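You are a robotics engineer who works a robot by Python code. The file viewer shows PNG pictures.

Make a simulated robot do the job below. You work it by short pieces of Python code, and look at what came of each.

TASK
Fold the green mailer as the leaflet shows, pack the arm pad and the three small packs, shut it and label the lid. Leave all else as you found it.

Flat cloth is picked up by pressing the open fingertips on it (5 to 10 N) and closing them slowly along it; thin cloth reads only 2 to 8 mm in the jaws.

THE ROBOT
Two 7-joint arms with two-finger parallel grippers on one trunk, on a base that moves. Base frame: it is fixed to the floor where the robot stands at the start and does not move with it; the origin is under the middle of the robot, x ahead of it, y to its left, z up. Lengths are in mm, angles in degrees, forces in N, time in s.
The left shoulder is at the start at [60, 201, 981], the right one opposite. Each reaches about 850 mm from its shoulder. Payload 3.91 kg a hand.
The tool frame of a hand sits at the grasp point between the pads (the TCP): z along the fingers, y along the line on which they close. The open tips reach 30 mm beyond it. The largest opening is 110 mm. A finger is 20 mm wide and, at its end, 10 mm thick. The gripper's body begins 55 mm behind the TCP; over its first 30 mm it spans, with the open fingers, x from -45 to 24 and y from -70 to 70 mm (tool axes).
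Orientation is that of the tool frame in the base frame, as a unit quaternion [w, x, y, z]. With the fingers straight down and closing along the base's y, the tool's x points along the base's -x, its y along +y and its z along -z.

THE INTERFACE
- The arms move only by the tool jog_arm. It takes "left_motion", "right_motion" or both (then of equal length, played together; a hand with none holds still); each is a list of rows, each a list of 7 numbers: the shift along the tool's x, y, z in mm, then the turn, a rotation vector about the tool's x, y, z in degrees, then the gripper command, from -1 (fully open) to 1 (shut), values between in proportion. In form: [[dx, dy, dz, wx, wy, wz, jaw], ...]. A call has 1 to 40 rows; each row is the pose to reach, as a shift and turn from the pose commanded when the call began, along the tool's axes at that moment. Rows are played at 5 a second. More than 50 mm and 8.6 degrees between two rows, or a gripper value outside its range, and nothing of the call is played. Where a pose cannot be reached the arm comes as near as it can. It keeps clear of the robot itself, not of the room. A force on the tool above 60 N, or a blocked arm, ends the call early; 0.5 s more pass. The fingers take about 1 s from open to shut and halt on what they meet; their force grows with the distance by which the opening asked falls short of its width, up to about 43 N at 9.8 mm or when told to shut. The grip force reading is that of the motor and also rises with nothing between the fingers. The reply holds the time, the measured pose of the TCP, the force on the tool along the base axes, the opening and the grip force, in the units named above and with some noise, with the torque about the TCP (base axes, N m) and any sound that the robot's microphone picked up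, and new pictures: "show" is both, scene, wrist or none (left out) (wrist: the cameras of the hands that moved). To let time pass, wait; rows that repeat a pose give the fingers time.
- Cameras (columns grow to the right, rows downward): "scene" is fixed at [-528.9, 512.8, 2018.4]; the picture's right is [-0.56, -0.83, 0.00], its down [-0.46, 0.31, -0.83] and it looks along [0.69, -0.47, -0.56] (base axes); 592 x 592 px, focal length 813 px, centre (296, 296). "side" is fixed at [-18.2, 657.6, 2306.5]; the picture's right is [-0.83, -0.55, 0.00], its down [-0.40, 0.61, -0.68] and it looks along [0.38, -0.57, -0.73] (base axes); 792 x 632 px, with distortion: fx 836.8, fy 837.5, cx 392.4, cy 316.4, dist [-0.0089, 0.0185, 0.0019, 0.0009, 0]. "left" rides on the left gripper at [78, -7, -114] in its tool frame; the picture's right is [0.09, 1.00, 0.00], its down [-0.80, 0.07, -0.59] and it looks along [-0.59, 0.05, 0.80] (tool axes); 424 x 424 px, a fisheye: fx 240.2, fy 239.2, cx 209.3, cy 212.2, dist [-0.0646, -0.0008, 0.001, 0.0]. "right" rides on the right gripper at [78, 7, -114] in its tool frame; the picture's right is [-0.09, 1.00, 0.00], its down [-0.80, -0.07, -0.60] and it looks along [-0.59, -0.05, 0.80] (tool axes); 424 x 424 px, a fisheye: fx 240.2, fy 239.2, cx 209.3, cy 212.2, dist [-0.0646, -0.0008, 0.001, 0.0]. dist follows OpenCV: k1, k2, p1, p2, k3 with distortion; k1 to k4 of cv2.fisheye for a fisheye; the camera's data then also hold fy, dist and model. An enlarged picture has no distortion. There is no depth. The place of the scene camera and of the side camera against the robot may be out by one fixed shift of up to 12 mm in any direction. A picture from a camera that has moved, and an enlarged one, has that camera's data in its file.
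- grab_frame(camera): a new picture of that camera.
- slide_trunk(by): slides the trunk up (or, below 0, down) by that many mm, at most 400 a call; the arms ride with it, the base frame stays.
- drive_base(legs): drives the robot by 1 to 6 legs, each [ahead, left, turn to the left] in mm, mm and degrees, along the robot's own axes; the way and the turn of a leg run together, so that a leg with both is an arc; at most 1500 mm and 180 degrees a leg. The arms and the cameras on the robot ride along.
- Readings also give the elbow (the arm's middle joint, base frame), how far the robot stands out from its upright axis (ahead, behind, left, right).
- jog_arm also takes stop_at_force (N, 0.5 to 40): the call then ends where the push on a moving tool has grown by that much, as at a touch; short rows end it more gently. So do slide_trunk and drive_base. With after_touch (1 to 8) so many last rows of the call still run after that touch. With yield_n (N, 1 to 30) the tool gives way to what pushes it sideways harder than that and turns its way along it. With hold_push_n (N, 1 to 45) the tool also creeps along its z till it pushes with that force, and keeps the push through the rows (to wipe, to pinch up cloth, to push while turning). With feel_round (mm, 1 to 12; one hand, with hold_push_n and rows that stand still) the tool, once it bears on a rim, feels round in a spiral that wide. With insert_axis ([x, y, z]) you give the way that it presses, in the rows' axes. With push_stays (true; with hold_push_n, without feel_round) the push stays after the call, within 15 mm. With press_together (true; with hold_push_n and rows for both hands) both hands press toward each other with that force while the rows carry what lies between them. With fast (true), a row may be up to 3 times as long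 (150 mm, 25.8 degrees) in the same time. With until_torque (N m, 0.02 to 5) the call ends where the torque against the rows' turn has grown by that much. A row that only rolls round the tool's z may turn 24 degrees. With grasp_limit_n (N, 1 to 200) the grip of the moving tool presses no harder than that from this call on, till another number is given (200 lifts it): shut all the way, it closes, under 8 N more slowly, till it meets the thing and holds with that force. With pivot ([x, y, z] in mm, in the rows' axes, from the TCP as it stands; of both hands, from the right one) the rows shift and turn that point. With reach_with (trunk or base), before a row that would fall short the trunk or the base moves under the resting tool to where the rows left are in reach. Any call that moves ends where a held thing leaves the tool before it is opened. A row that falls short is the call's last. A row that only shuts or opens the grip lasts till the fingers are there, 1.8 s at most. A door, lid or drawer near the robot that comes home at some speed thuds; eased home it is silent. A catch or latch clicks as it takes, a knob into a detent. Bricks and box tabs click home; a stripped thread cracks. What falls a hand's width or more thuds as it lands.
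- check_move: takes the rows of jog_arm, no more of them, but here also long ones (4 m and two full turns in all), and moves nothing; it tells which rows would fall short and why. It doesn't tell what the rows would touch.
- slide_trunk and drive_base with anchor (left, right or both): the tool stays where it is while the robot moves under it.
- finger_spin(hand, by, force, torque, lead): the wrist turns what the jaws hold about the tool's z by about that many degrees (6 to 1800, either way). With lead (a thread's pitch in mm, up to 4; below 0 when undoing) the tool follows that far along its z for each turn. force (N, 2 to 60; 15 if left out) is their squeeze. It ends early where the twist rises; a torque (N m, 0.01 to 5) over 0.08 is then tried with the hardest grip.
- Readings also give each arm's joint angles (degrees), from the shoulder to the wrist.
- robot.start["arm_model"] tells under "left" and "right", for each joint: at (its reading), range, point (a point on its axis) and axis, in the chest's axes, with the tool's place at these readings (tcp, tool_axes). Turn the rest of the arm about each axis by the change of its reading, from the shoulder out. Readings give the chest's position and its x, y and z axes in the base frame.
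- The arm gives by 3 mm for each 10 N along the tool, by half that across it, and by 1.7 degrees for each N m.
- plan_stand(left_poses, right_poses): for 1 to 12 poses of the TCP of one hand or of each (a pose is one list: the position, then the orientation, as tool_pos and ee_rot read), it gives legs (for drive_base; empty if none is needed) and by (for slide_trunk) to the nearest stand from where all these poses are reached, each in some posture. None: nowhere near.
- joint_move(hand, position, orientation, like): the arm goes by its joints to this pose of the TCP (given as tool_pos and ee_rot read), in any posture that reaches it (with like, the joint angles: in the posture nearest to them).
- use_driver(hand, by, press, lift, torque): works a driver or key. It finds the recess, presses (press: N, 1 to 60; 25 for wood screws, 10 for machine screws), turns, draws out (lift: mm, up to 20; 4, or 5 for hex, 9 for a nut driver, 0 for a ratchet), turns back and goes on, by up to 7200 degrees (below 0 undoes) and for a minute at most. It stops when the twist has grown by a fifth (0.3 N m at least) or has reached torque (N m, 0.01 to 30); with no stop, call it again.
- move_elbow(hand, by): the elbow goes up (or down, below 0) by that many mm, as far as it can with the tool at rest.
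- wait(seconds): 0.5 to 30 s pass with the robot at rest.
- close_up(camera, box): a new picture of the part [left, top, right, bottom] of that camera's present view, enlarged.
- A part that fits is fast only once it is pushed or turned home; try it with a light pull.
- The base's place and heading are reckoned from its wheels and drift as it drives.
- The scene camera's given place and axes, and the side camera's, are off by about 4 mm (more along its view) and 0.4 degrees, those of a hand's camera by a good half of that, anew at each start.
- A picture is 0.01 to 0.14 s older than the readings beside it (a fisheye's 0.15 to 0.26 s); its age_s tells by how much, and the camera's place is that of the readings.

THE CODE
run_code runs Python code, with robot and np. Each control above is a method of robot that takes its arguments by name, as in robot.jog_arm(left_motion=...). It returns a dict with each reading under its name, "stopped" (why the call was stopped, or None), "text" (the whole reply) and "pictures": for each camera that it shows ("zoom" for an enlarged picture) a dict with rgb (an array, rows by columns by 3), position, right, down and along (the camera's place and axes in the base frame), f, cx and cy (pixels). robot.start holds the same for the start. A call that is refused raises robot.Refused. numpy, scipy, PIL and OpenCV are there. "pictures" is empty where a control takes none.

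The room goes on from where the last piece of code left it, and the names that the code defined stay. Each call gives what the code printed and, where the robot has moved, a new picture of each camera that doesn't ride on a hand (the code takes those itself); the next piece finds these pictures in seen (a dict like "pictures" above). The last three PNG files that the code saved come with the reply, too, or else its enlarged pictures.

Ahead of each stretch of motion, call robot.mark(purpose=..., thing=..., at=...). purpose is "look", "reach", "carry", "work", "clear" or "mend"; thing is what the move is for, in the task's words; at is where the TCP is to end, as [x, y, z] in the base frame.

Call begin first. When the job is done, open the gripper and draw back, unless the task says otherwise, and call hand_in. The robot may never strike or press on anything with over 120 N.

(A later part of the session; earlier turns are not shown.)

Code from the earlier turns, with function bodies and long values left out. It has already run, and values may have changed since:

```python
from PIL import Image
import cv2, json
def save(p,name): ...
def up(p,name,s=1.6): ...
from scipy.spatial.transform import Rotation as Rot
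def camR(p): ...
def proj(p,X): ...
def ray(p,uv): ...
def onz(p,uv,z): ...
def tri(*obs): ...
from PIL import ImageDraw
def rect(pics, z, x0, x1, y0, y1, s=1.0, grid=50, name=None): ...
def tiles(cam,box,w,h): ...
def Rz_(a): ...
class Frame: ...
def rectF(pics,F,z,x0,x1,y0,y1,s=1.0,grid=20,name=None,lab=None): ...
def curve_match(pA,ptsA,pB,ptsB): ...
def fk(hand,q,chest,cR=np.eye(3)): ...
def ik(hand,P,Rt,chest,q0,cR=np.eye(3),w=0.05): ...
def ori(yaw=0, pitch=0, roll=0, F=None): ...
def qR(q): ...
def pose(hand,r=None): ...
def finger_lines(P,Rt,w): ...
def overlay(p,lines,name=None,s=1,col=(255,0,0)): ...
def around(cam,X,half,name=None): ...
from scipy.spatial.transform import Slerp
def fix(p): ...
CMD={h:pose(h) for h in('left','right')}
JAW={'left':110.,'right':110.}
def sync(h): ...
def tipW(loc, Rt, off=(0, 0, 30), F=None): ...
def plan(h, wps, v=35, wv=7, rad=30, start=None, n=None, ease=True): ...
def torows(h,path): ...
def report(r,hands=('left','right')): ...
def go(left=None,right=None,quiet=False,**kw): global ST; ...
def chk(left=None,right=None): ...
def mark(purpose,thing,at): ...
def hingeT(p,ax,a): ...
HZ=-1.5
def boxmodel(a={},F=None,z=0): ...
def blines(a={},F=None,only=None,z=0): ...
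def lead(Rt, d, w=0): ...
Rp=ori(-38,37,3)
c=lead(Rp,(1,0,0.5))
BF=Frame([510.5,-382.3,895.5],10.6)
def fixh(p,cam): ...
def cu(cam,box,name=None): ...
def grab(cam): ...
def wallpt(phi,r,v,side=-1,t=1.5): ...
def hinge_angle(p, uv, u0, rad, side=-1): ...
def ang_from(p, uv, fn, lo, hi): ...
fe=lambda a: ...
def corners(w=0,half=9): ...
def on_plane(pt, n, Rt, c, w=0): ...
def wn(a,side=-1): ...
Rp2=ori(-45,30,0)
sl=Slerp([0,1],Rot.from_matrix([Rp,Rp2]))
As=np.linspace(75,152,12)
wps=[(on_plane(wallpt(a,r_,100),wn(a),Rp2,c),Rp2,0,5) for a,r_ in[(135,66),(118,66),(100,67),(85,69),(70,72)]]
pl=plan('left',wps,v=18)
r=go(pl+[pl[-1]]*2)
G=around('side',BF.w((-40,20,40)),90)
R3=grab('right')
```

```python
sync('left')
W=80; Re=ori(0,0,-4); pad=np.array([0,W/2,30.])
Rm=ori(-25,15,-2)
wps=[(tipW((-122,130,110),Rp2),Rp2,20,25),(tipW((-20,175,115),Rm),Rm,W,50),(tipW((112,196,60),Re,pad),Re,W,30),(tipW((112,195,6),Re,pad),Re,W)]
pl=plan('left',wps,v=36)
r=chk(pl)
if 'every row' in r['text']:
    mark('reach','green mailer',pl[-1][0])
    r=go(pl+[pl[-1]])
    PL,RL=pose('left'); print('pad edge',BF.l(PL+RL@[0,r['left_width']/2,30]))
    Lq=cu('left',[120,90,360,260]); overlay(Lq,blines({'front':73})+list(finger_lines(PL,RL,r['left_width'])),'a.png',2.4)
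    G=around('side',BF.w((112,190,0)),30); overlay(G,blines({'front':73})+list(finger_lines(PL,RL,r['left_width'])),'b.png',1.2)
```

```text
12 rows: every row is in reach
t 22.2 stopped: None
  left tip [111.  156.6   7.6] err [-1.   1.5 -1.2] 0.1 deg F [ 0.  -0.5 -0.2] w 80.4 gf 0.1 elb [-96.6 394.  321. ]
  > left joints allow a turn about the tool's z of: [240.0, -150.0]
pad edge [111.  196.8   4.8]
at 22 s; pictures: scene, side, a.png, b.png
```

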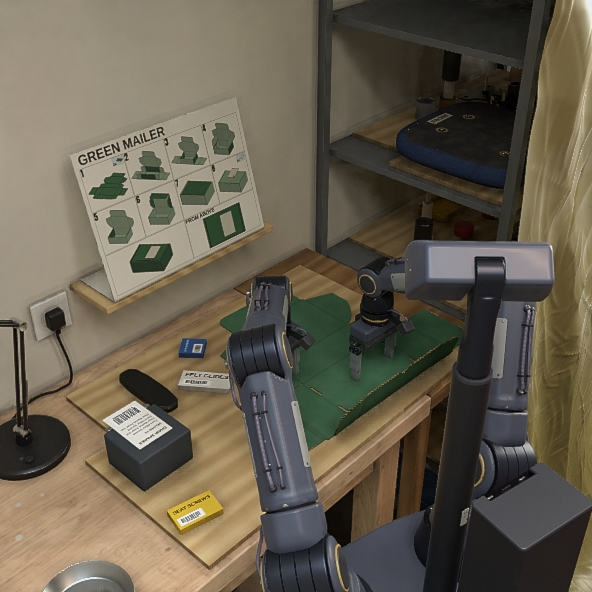

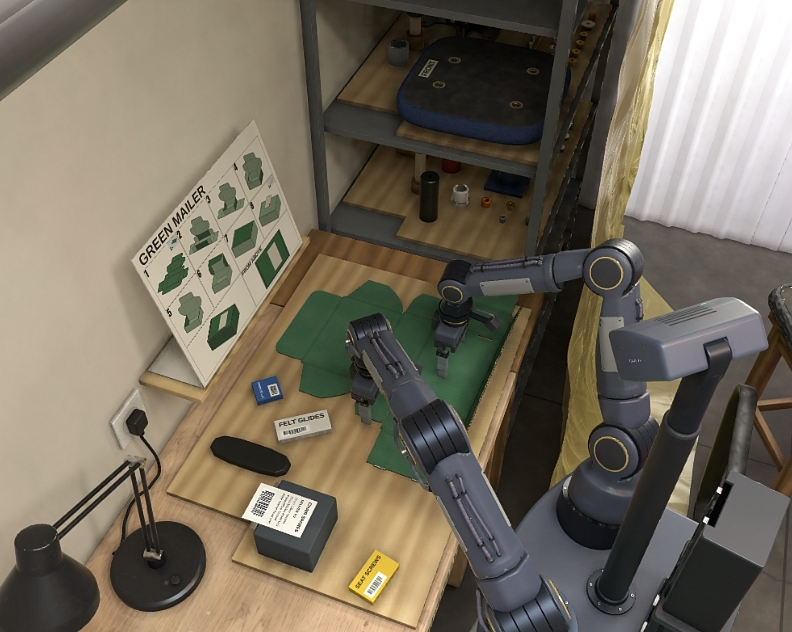

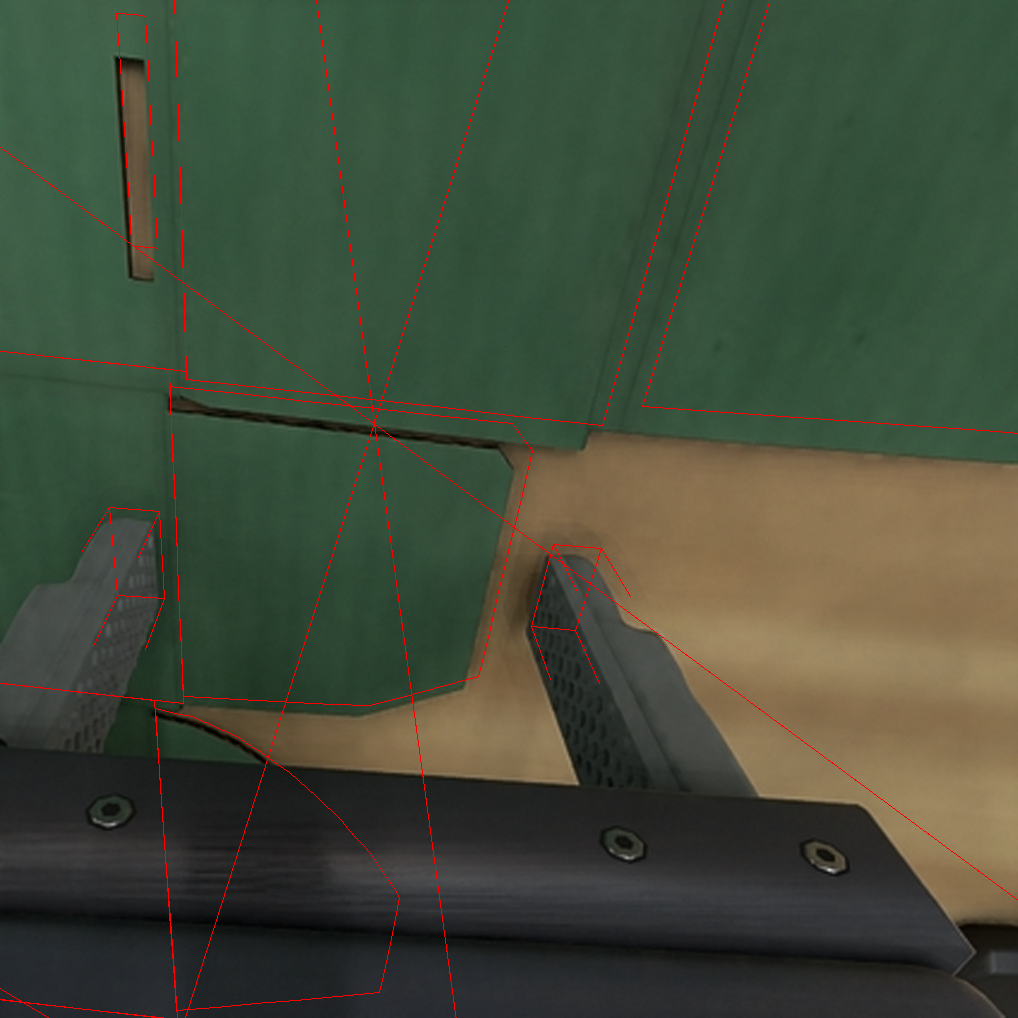

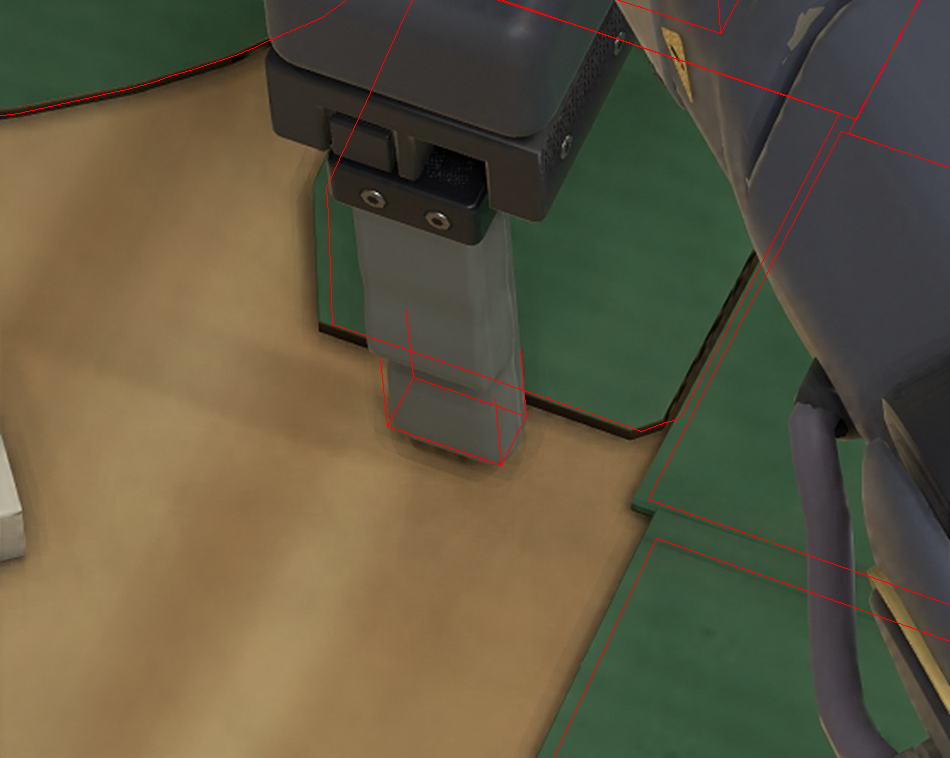

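```python
BF=Frame(BF.w((0.35,0,0)),10.05)
def blines(a={},F=None,only=None,z=0):
    return [list(np.concatenate([np.linspace(P[i],P[(i+1)%len(P)],8) for i in range(len(P))])) for n,P in boxmodel(a,F,z).items() if only is None or n in only]
def overlay(p,lines,name=None,s=1,col=(255,0,0)):
    im=Image.fromarray(cv2.resize(p['rgb'],None,fx=s,fy=s,interpolation=cv2.INTER_CUBIC)); d=ImageDraw.Draw(im)
    al=np.array(p['along'],float)
    for l in lines:
        l=np.array(l,float); dd=l-p['position']; ok=(dd@al)/np.linalg.norm(dd,axis=1)>0.3
        uv=(proj(p,l)+0.5)*s-0.5
        for i in range(len(l)-1):
            if ok[i] and ok[i+1]: d.line([tuple(uv[i]),tuple(uv[i+1])],fill=col,width=1)
    if name: im.save(name)
    return im
def tp(h,off): P,Rt=pose(h); return BF.l(P+Rt@np.array(off,float))
def line(h,d,n,w=None,Rt=None):
    P,Rc=CMD[h]; d=BF.R@np.array(d,float)
    return [(P+d*(i+1)/n,Rc if Rt is None else Rt,JAW[h] if w is None else w) for i in range(n)]
sync('left'); Re=ori(0,0,-4)
mark('reach','green mailer',tipW((112,189,-3),Re,pad))
r=go(line('left',(0,-3,-5),2,Rt=Re)+[(CMD['left'][0]+BF.R@np.array([0,-3,-5-0.8*i]),Re,W) for i in range(1,9)],stop_at_force=2.0)
print(tp('left',pad)); print(r['text'][:400])
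```

```text
t 24.5 stopped: stopped in row 9 (left hand): the force on the tool changed by as much as was asked; the commanded pose now lies on the row's line, as far along as the tool got
  left tip [109.4 153.1  -0.8] err [0. 0. 0.] 0.0 deg F [-0.5  0.8  1.1] w 80.3 gf 0.4 elb [-99.5 386.5 317.6]
  > left joints allow a turn about the tool's z of: [240.0, -150.0]
  > stopped in row 9 (left hand): the force on the tool changed by as much as was asked; the commanded pose now lies on the row's line, as far along as the tool got
[109.4 193.   -3.4]
time: 24.5
left_tool_pos: [591.5, -210.5, 924.6]
left_ee_rot: [0.003, -0.087, 0.996, -0.032]
left_force: [-0.6, 0.7, 1.1]
left_torque: [0.06, 0.03, 0.0]
left_width: 80.3
left_finger_force: 0.4
left_joint angles: [-32.6, 55.5, -2.8, 60.7, -12.7, 72.1, 45.7]
left_elbow: [345.4, -19.0, 1213.1]
right_tool_pos: [526.7, -409.9, 924.0]
right_ee_rot: [0.004, -0.088, 0.996, 0.0]
right_force: [1.5, -0.7, 13
at 25 s; pictures: scene, side
```

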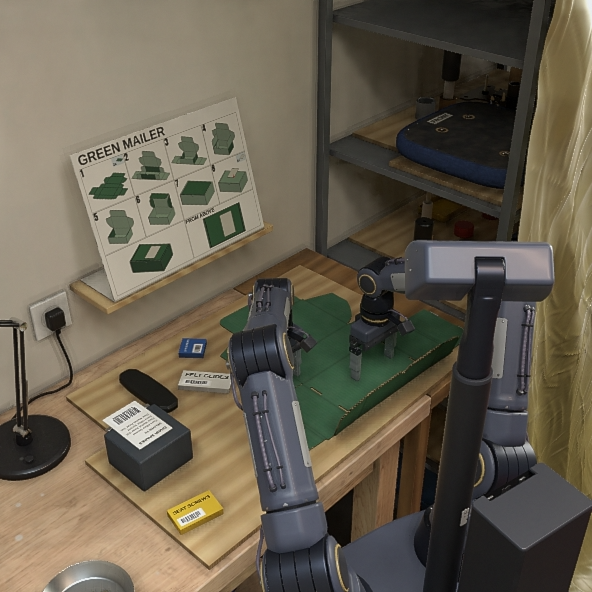

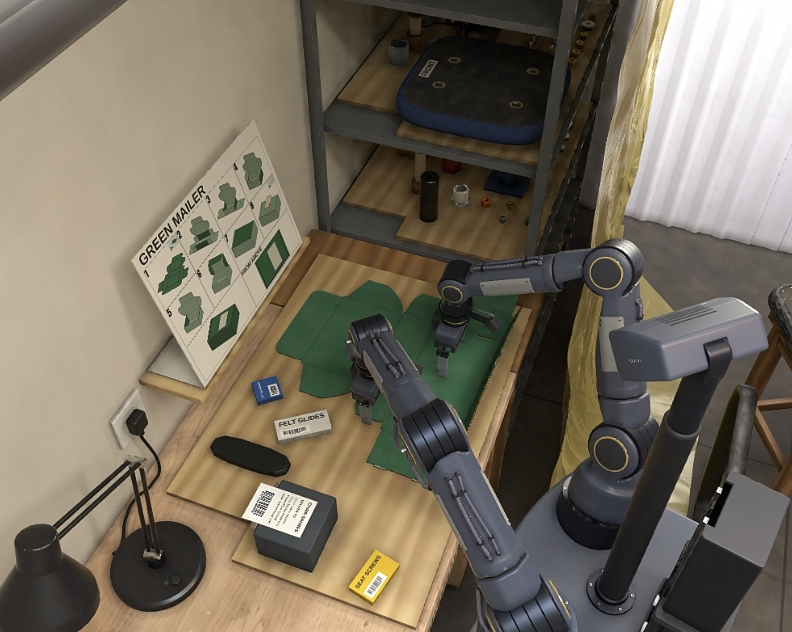

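```python
P0=CMD['left'][0]; Rc=CMD['left'][1]
rows=[(P0+BF.R@np.array([0,-d,0.3]),Rc,W) for d in [1.5,3,4,5,6,7,8,9,10]]
r=go(rows,stop_at_force=4.0)
print(tp('left',pad)); report(r,('right',))
Lq=cu('left',[200,130,320,230]); up(Lq,'a.png',2)
```

```text
t 26.4 stopped: stopped in row 7 (left hand): the force on the tool changed by as much as was asked; the commanded pose now lies on the row's line, as far along as the tool got
  left tip [109.2 149.2  -0.2] err [0. 0. 0.] 0.0 deg F [-0.2  0.6  0.8] w 80.3 gf 0.9 elb [-102.   383.4  314.6]
  > left joints allow a turn about the tool's z of: [240.0, -150.0]
  > stopped in row 7 (left hand): the force on the tool changed by as much as was asked; the commanded pose now lies on the row's line, as far along as the tool got
[109.3 189.1  -2.8]
t 26.4 stopped: stopped in row 7 (left hand): the force on the tool changed by as much as was asked; the commanded pose now lies on the row's line, as far along as the tool got
  right tip [ 11.  -30.   -1.5] err [ 0.2  0.1 -1.2] 0.4 deg F [ 0.2 -0.5 13.2] w 99.6 gf 0.0 elb [-279.5  -44.9  365.8]
  > left joints allow a turn about the tool's z of: [240.0, -150.0]
  > stopped in row 7 (left hand): the force on the tool changed by as much as was asked; the commanded pose now lies on the row's line, as far along as the tool got
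at 26 s; pictures: scene, side, a.png
```

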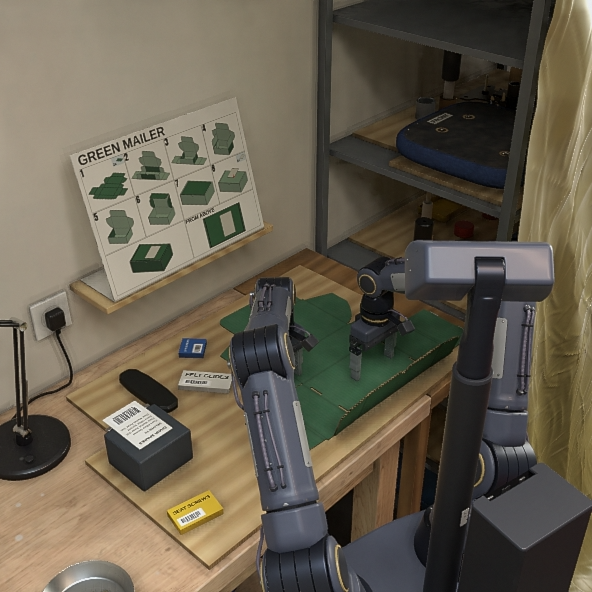

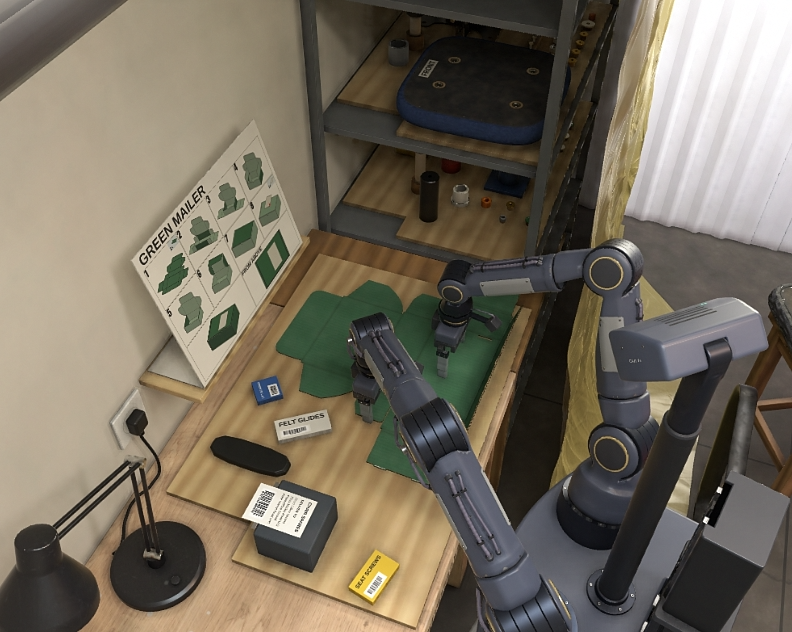

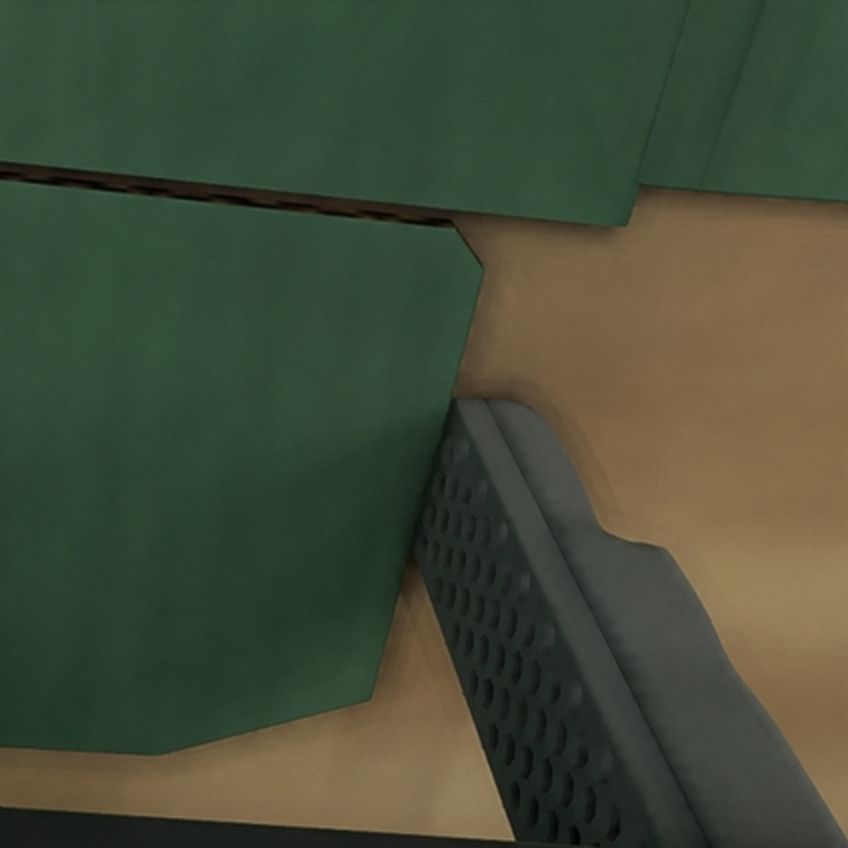

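```python
def earpose(al,e,t,press,u=110,s=1,v0=117,Lr=72.1,W=80,pitch=0):
    a=np.radians(al); tt=np.radians(t); Rt=ori(0,pitch,-s*t)
    d=np.array([np.cos(a),np.sin(a)]); n=np.array([np.sin(a),-np.cos(a)])
    if al+t<90: q=(Lr-press)*d+1.5*n-e*np.array([np.sin(tt),np.cos(tt)])
    else: q=(Lr-e)*d+1.5*n
    return (tipW((u,s*(v0+q[0]),HZ+q[1]),Rt,(0,s*W/2,30)),Rt,W)
tab=[(0,-0.2,4,2.2),(0,-0.2,4,2.3),(3,-0.2,4,2.3),(8,0,4,2.3),(15,0,4,2.2),(23,0,5,2.2),(32,0.3,7,2),(41,0.8,10,2),(50,2,13,1.5),(59,6,15,0.7),(68,11,16,0),(78,14,17,0),(89,14,19,0),(100,14,21,0)]
rows=[earpose(*x) for x in tab]
print(BF.l(rows[0][0]+rows[0][1]@pad))
r=chk(rows)
if 'every row' in r['text']:
    mark('work','green mailer',rows[-1][0])
    r=go(rows+[rows[-1]]*2); print(BF.R.T@np.array(r['left_mean force'])); report(r,('right',))
    Lq=cu('left',[60,60,360,280]); overlay(Lq,blines({'front':73,'eBL':100},only=['eBL','back','oL']),'a.png',2)
```

```text
[110.  186.9  -2.8]
14 rows: every row is in reach
t 29.8 stopped: None
  left tip [111.7  69.3  70.3] err [ 1.7 -1.5 -0.1] 0.5 deg F [-0.2  0.1 -0.5] w 80.2 gf 0.1 elb [-95.1 389.9 317.1]
  > left joints allow a turn about the tool's z of: [230.0, -140.0]
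[-0.2 -0.5  0.1]
t 29.8 stopped: None
  right tip [ 11.  -30.1  -1.5] err [ 0.2 -0.  -1.2] 0.4 deg F [ 1.6 -0.3 13.7] w 99.6 gf 0.1 elb [-279.5  -44.9  365.8]
  > left joints allow a turn about the tool's z of: [230.0, -140.0]
at 30 s; pictures: scene, side, a.png
```

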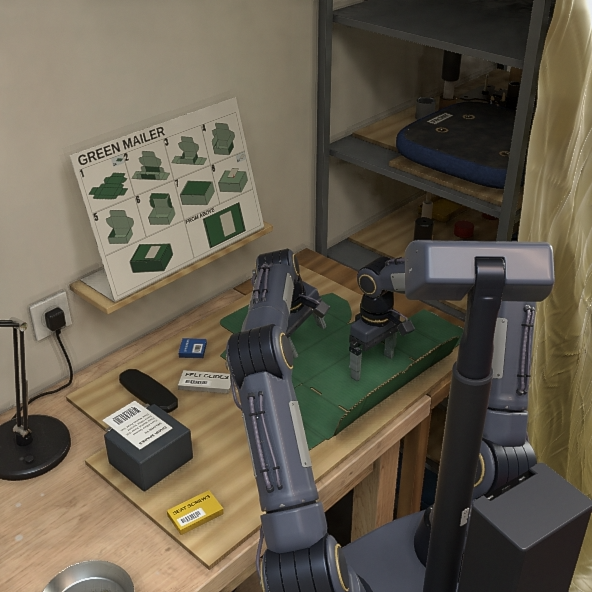

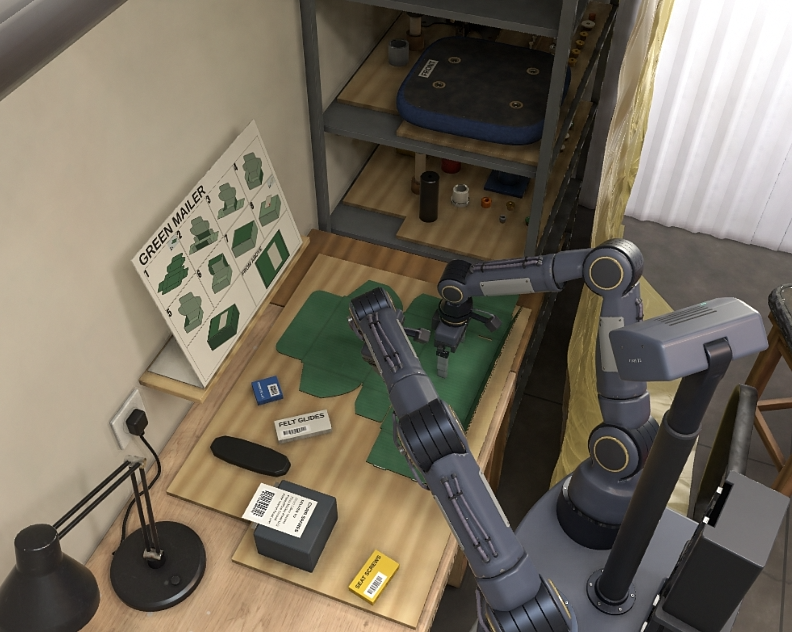

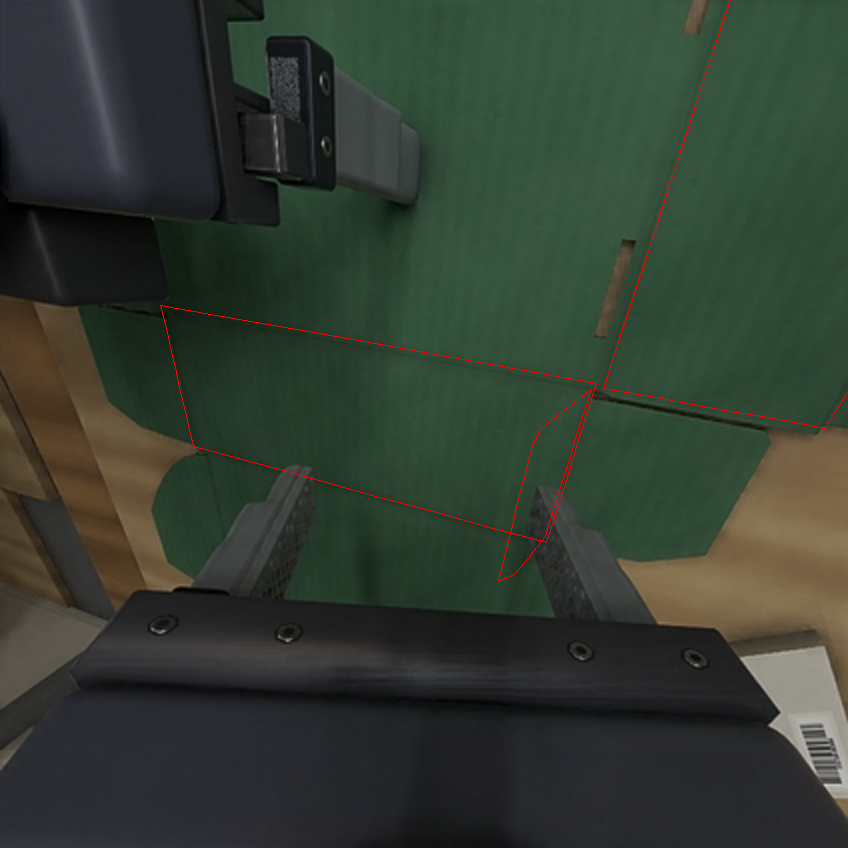

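```python
G=around('side',BF.w((112,170,0)),28); overlay(G,blines({'front':73}),'a.png',1.3)
G2=around('scene',BF.w((112,170,0)),45); overlay(G2,blines({'front':73}),'b.png',1.5)
Lq=cu('left',[230,150,350,250]); overlay(Lq,blines({'front':73}),'c.png',2)
```

```text
at 30 s; pictures: a.png, b.png, c.png
```

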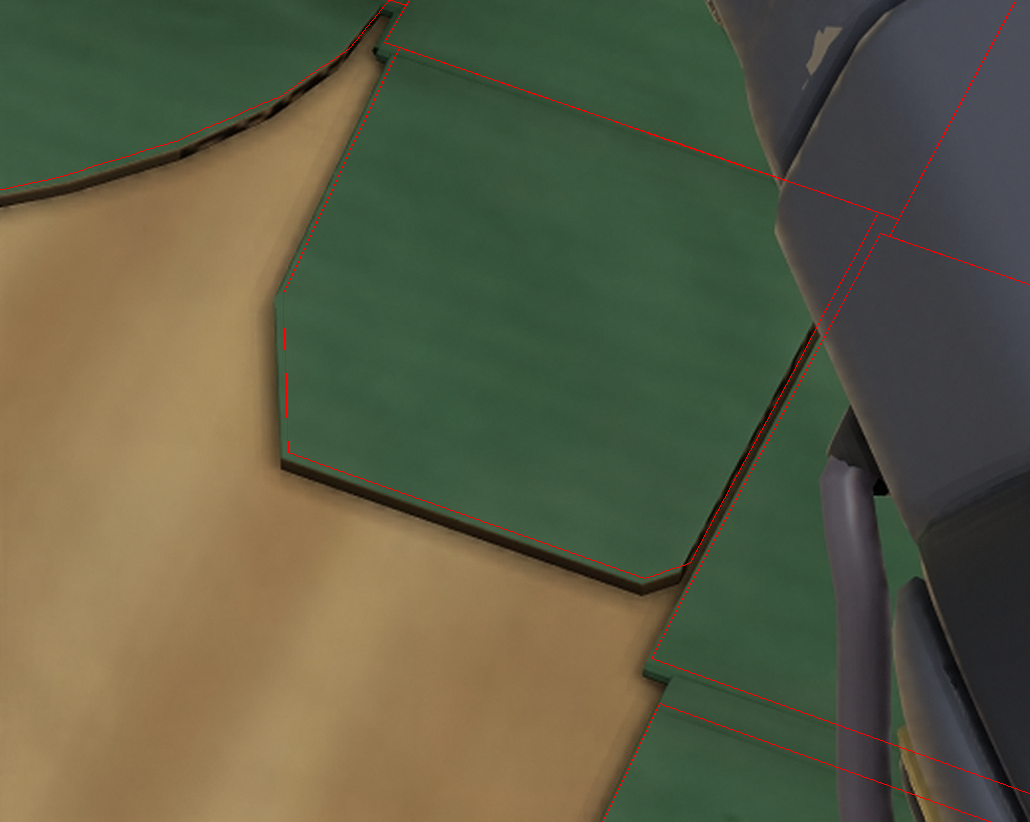

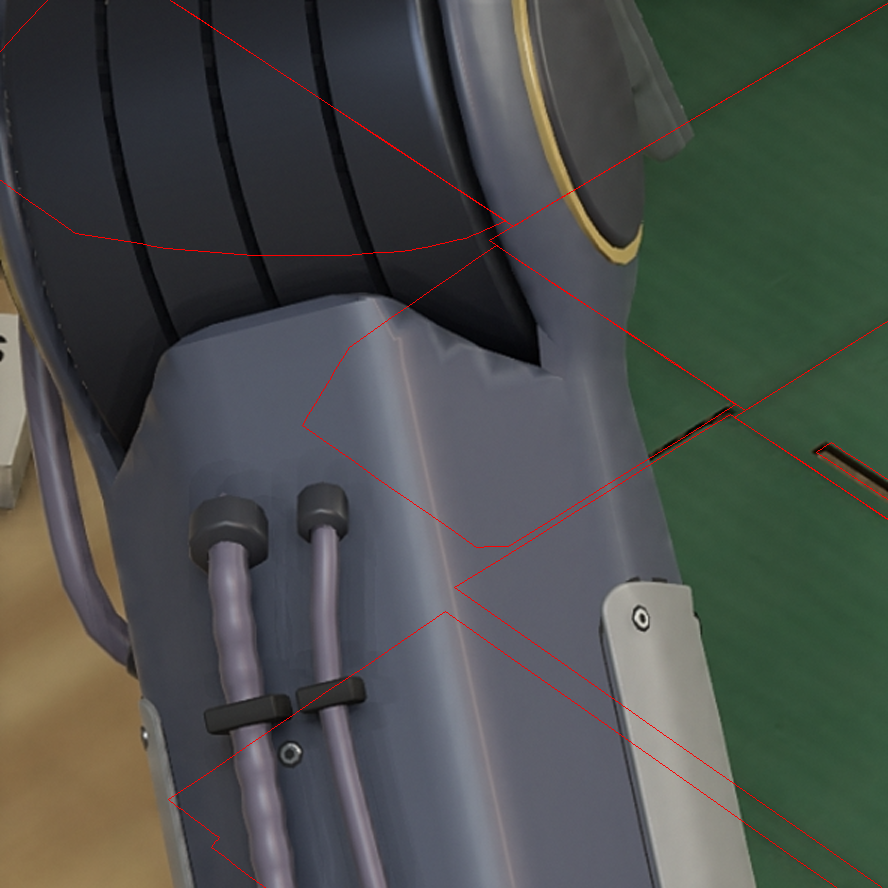

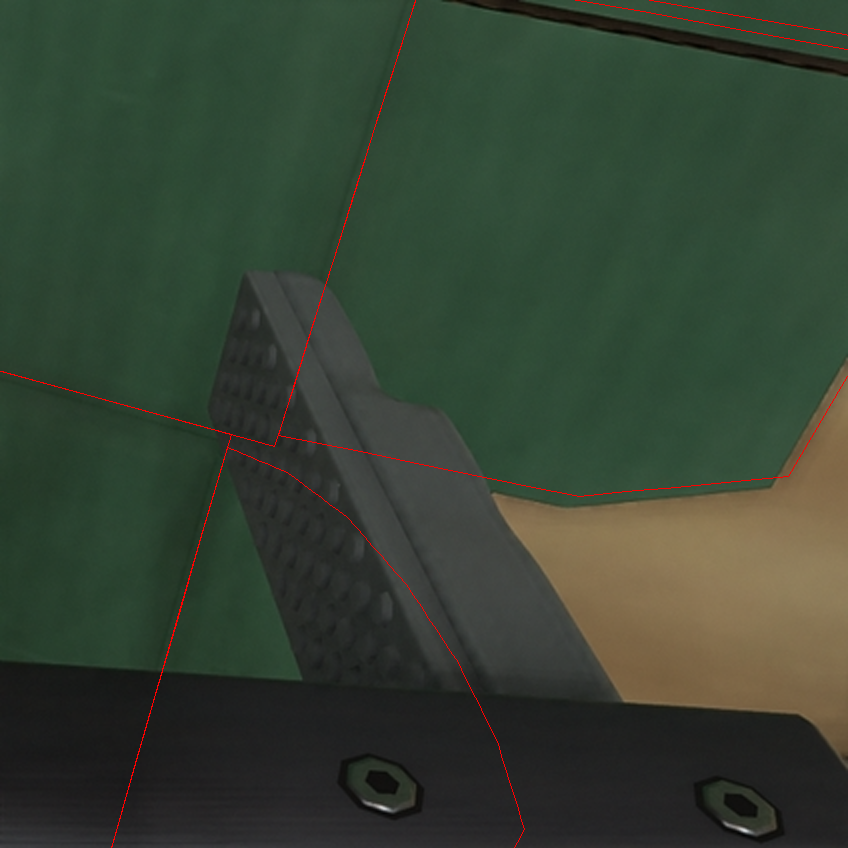

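```python
BF=Frame(BF.w((0.8,0.3,0)),10.05)
sync('left'); sync('right')
W=90; Re=ori(0,0,-3); pad=np.array([0,W/2,30.])
wps=[(tipW((110,170,35),Re,pad),Re,W,30),(tipW((110,193,15),Re,pad),Re,W,10),(tipW((110,193,1),Re,pad),Re,W)]
pl=plan('left',wps,v=30)
mark('mend','green mailer',tipW((110,188,-3),Re,pad))
r=go(pl); print(tp('left',pad))
r=go(right=[CMD['right']+(100,)]*3,hold_push_n=28,push_stays=True)
P0=CMD['left'][0]; z0=tp('left',pad)[2]; v0=tp('left',pad)[1]
r=go([(P0+BF.R@np.array([0,(192-v0),-d*(z0+4.3)]),Re,W) for d in(0.4,0.8,1,1)]); print(tp('left',pad))
```

```text
t 31.4 stopped: None
  left tip [109.  149.6   3.2] err [-1.1  1.6 -0.1] 0.3 deg F [ 0.2 -0.  -0.2] w 90.4 gf 0.1 elb [-102.2  381.9  316.9]
  > left joints allow a turn about the tool's z of: [240.0, -150.0]
[109.  194.6   0.9]
t 32.3 stopped: None
  right tip [ 10.3 -30.4  -1.6] err [0. 0. 0.] 0.0 deg F [-1.3 -2.  29.9] w 99.6 gf 0.1 elb [-274.9  -46.9  367. ]
  > right joints allow a turn about the tool's z of: [240.0, -190.0]
t 33.3 stopped: None
  left tip [109.2 147.4   0. ] err [-1.   2.1  2. ] 0.4 deg F [0.4 0.1 0.2] w 90.4 gf 0.1 elb [-101.9  380.7  312.5]
  > left joints allow a turn about the tool's z of: [240.0, -150.0]
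[109.1 192.3  -2.5]
at 33 s; pictures: scene, side
```

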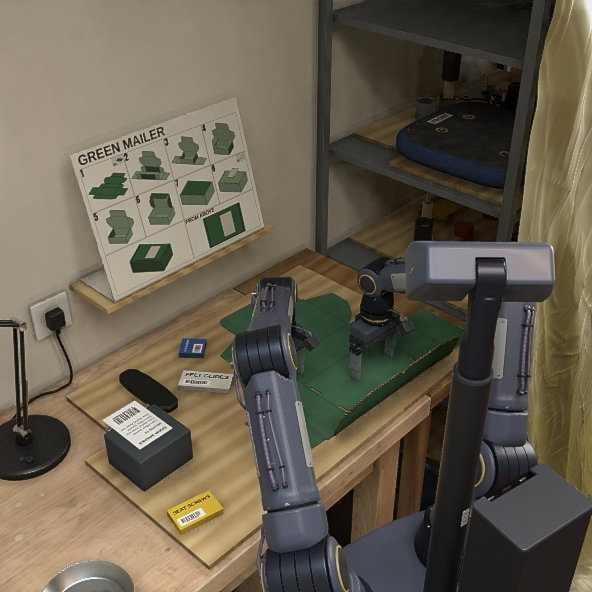

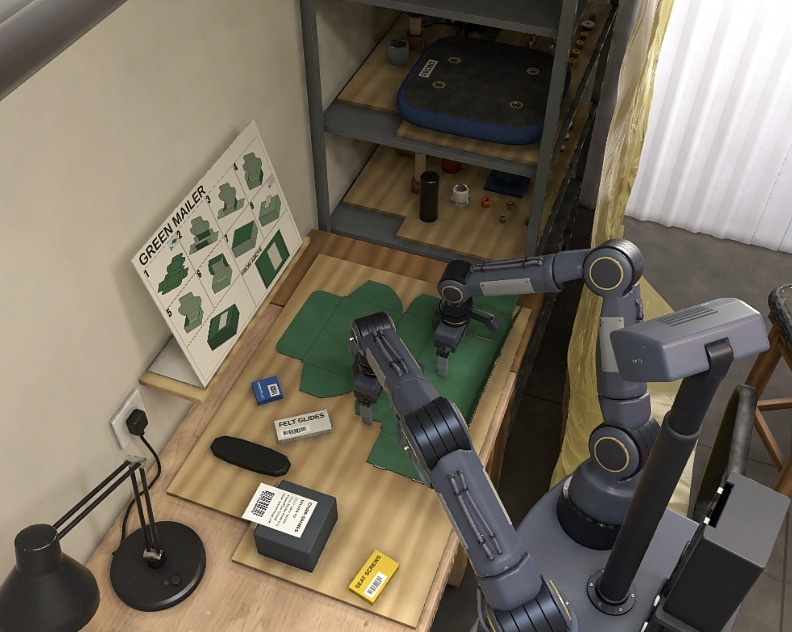

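```python
P0=CMD['left'][0]
rows=[(P0+BF.R@np.array([0,-d,-z]),Re,W) for d,z in[(1,1.0),(3,1.3),(5,1.3),(6.5,1.3),(6.5,1.3),(6.5,1.3)]]
r=go(rows); print(tp('left',(0,r['left_width']/2,30)),BF.R.T@np.array(r['left_mean force']),BF.R.T@np.array(r['right_mean force']))
Lq=cu('left',[220,130,340,230]); up(Lq,'a.png',2)
```

```text
t 34.6 stopped: None
  left tip [108.4 142.7  -1.2] err [-1.7  3.4  2.1] 0.7 deg F [0.3 3.7 4. ] w 90.8 gf 2.1 elb [-100.1  375.7  308.9]
  > left joints allow a turn about the tool's z of: [240.0, -150.0]
[108.4 188.1  -3. ] [-0.2  3.9  3.8] [-1.7 -2.2 27. ]
at 35 s; pictures: scene, side, a.png
```

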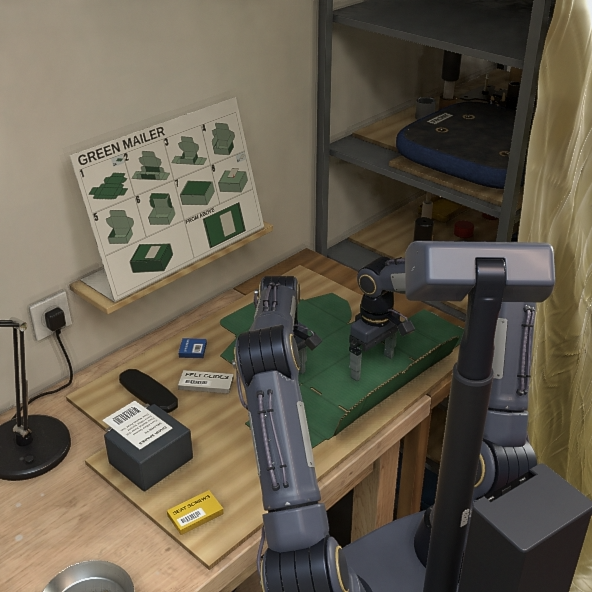

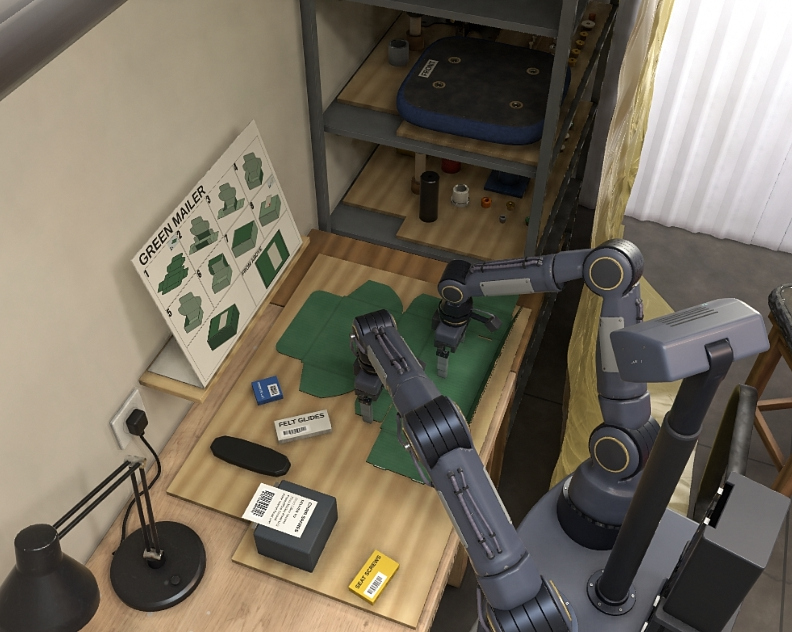

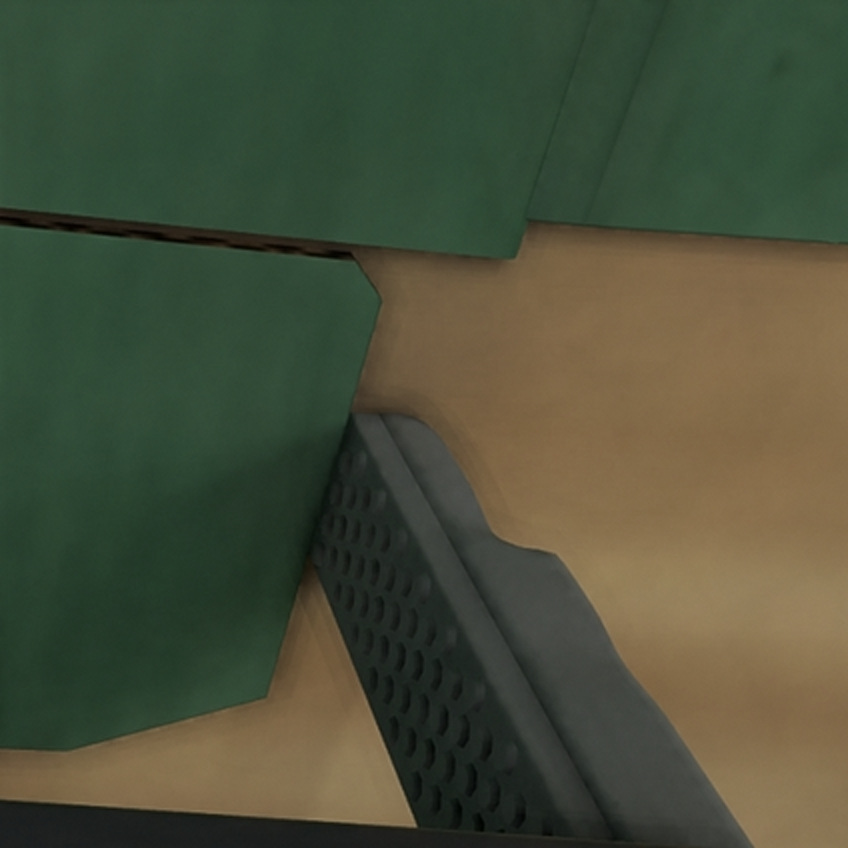

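```python
P0=CMD['left'][0]
rows=[(P0+BF.R@np.array([0,-d,z]),Re,W) for d,z in[(1.2,0.5),(1.8,2),(2.0,5),(2.3,10),(2.3,10),(2.3,10)]]
mark('work','green mailer',rows[-1][0])
r=go(rows); print(tp('left',(0,r['left_width']/2,30)),BF.R.T@np.array(r['left_mean force']),BF.R.T@np.array(r['right_mean force']))
Lq=cu('left',[220,130,340,230]); up(Lq,'a.png',2)
G=around('side',BF.w((112,180,0)),28); overlay(G,blines({'front':73}),'b.png',1.3)
```

```text
t 35.9 stopped: None
  left tip [108.2 141.6   6.3] err [-1.9  4.6 -0.4] 0.7 deg F [-0.8  8.3  0. ] w 91.2 gf 4.4 elb [-100.2  373.1  308.6]
  > left joints allow a turn about the tool's z of: [240.0, -140.0]
[108.1 187.2   4.5] [-1.6  7.4 -0. ] [-1.7 -2.2 26.5]
at 36 s; pictures: scene, side, a.png, b.png
```

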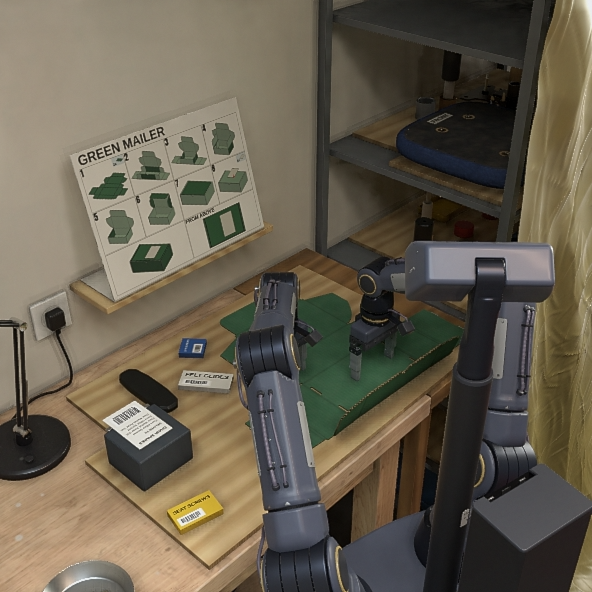

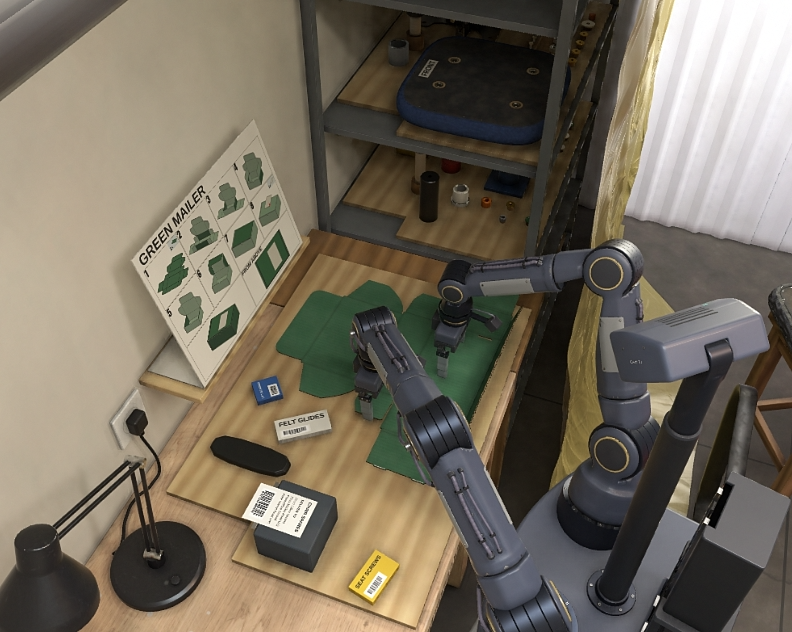

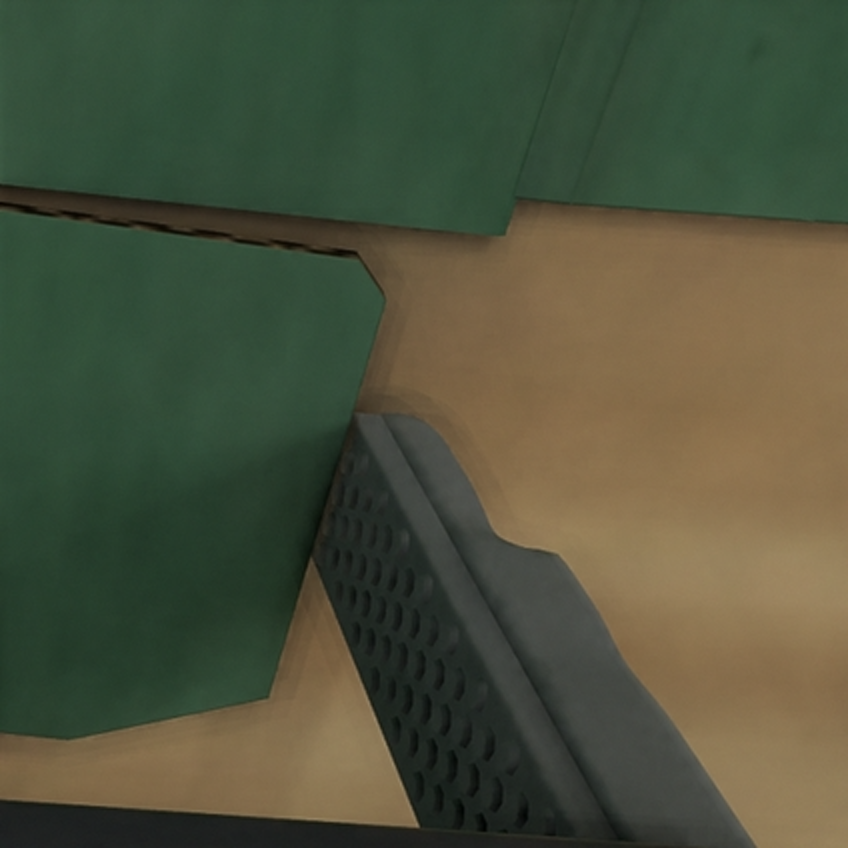

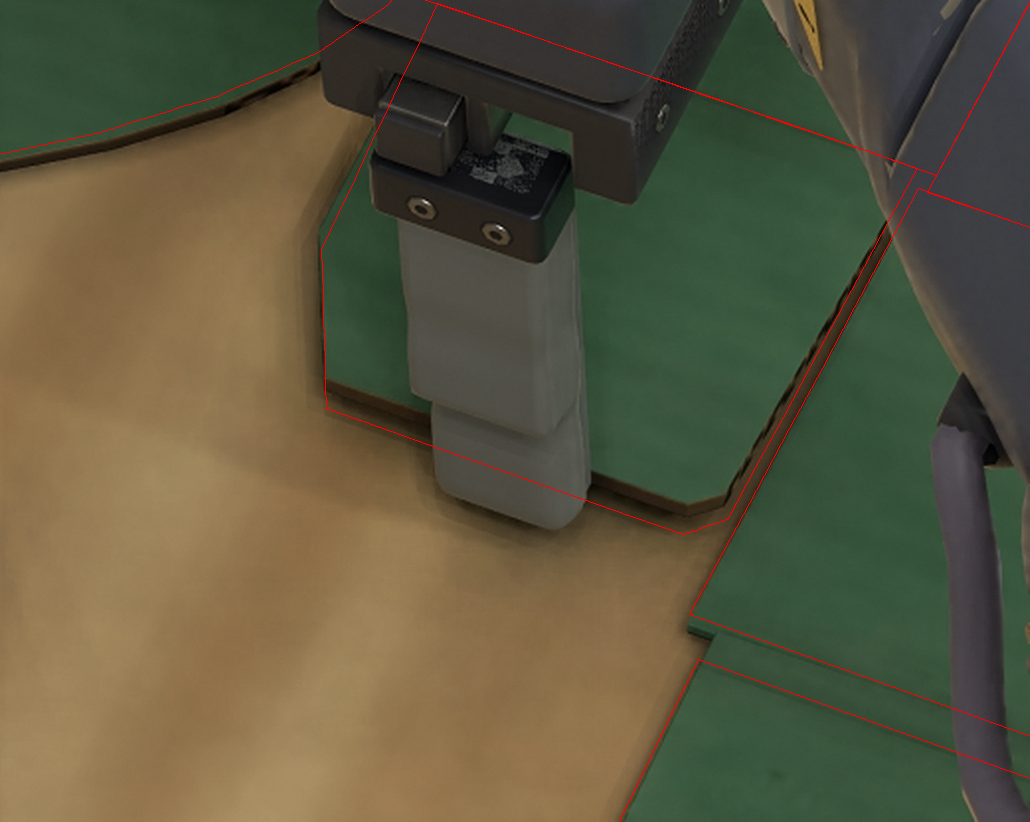

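```python
def earp(al,r_,t,u=110,s=1,v0=117,W=90,pitch=0):
    a=np.radians(al); Rt=ori(0,pitch,-s*t)
    q=r_*np.array([np.cos(a),np.sin(a)])+1.3*np.array([np.sin(a),-np.cos(a)])
    return (tipW((u,s*(v0+q[0]),HZ+q[1]),Rt,(0,s*W/2,30)),Rt,W)
print(BF.l(CMD['left'][0]+CMD['left'][1]@pad))
tab=[(10,65,3),(16,65,3),(23,65,3),(31,65,4),(39,65,6),(47,64.5,9),(55,63.5,12),(63,62,15),(72,60.5,17),(82,59,19),(92,58,20),(102,58,21)]
rows=[earp(*x) for x in tab]
mark('work','green mailer',rows[-1][0])
r=go(rows+[rows[-1]]*2); print(BF.R.T@np.array(r['left_mean force']),tp('left',pad))
Lq=cu('left',[60,60,360,280]); overlay(Lq,blines({'front':73,'eBL':102},only=['eBL','back','oL']),'a.png',2)
```

```text
[110.  181.6   4.4]
t 38.8 stopped: None
  left tip [107.8  64.5  70.7] err [-2.2  0.2 -0.9] 0.2 deg F [-1.   0.6 -0.4] w 90.1 gf 0.1 elb [-100.2  382.8  316.2]
  > left joints allow a turn about the tool's z of: [230.0, -140.0]
[-0.1 -0.2  0.2] [107.7 106.5  54.7]
at 39 s; pictures: scene, side, a.png
```

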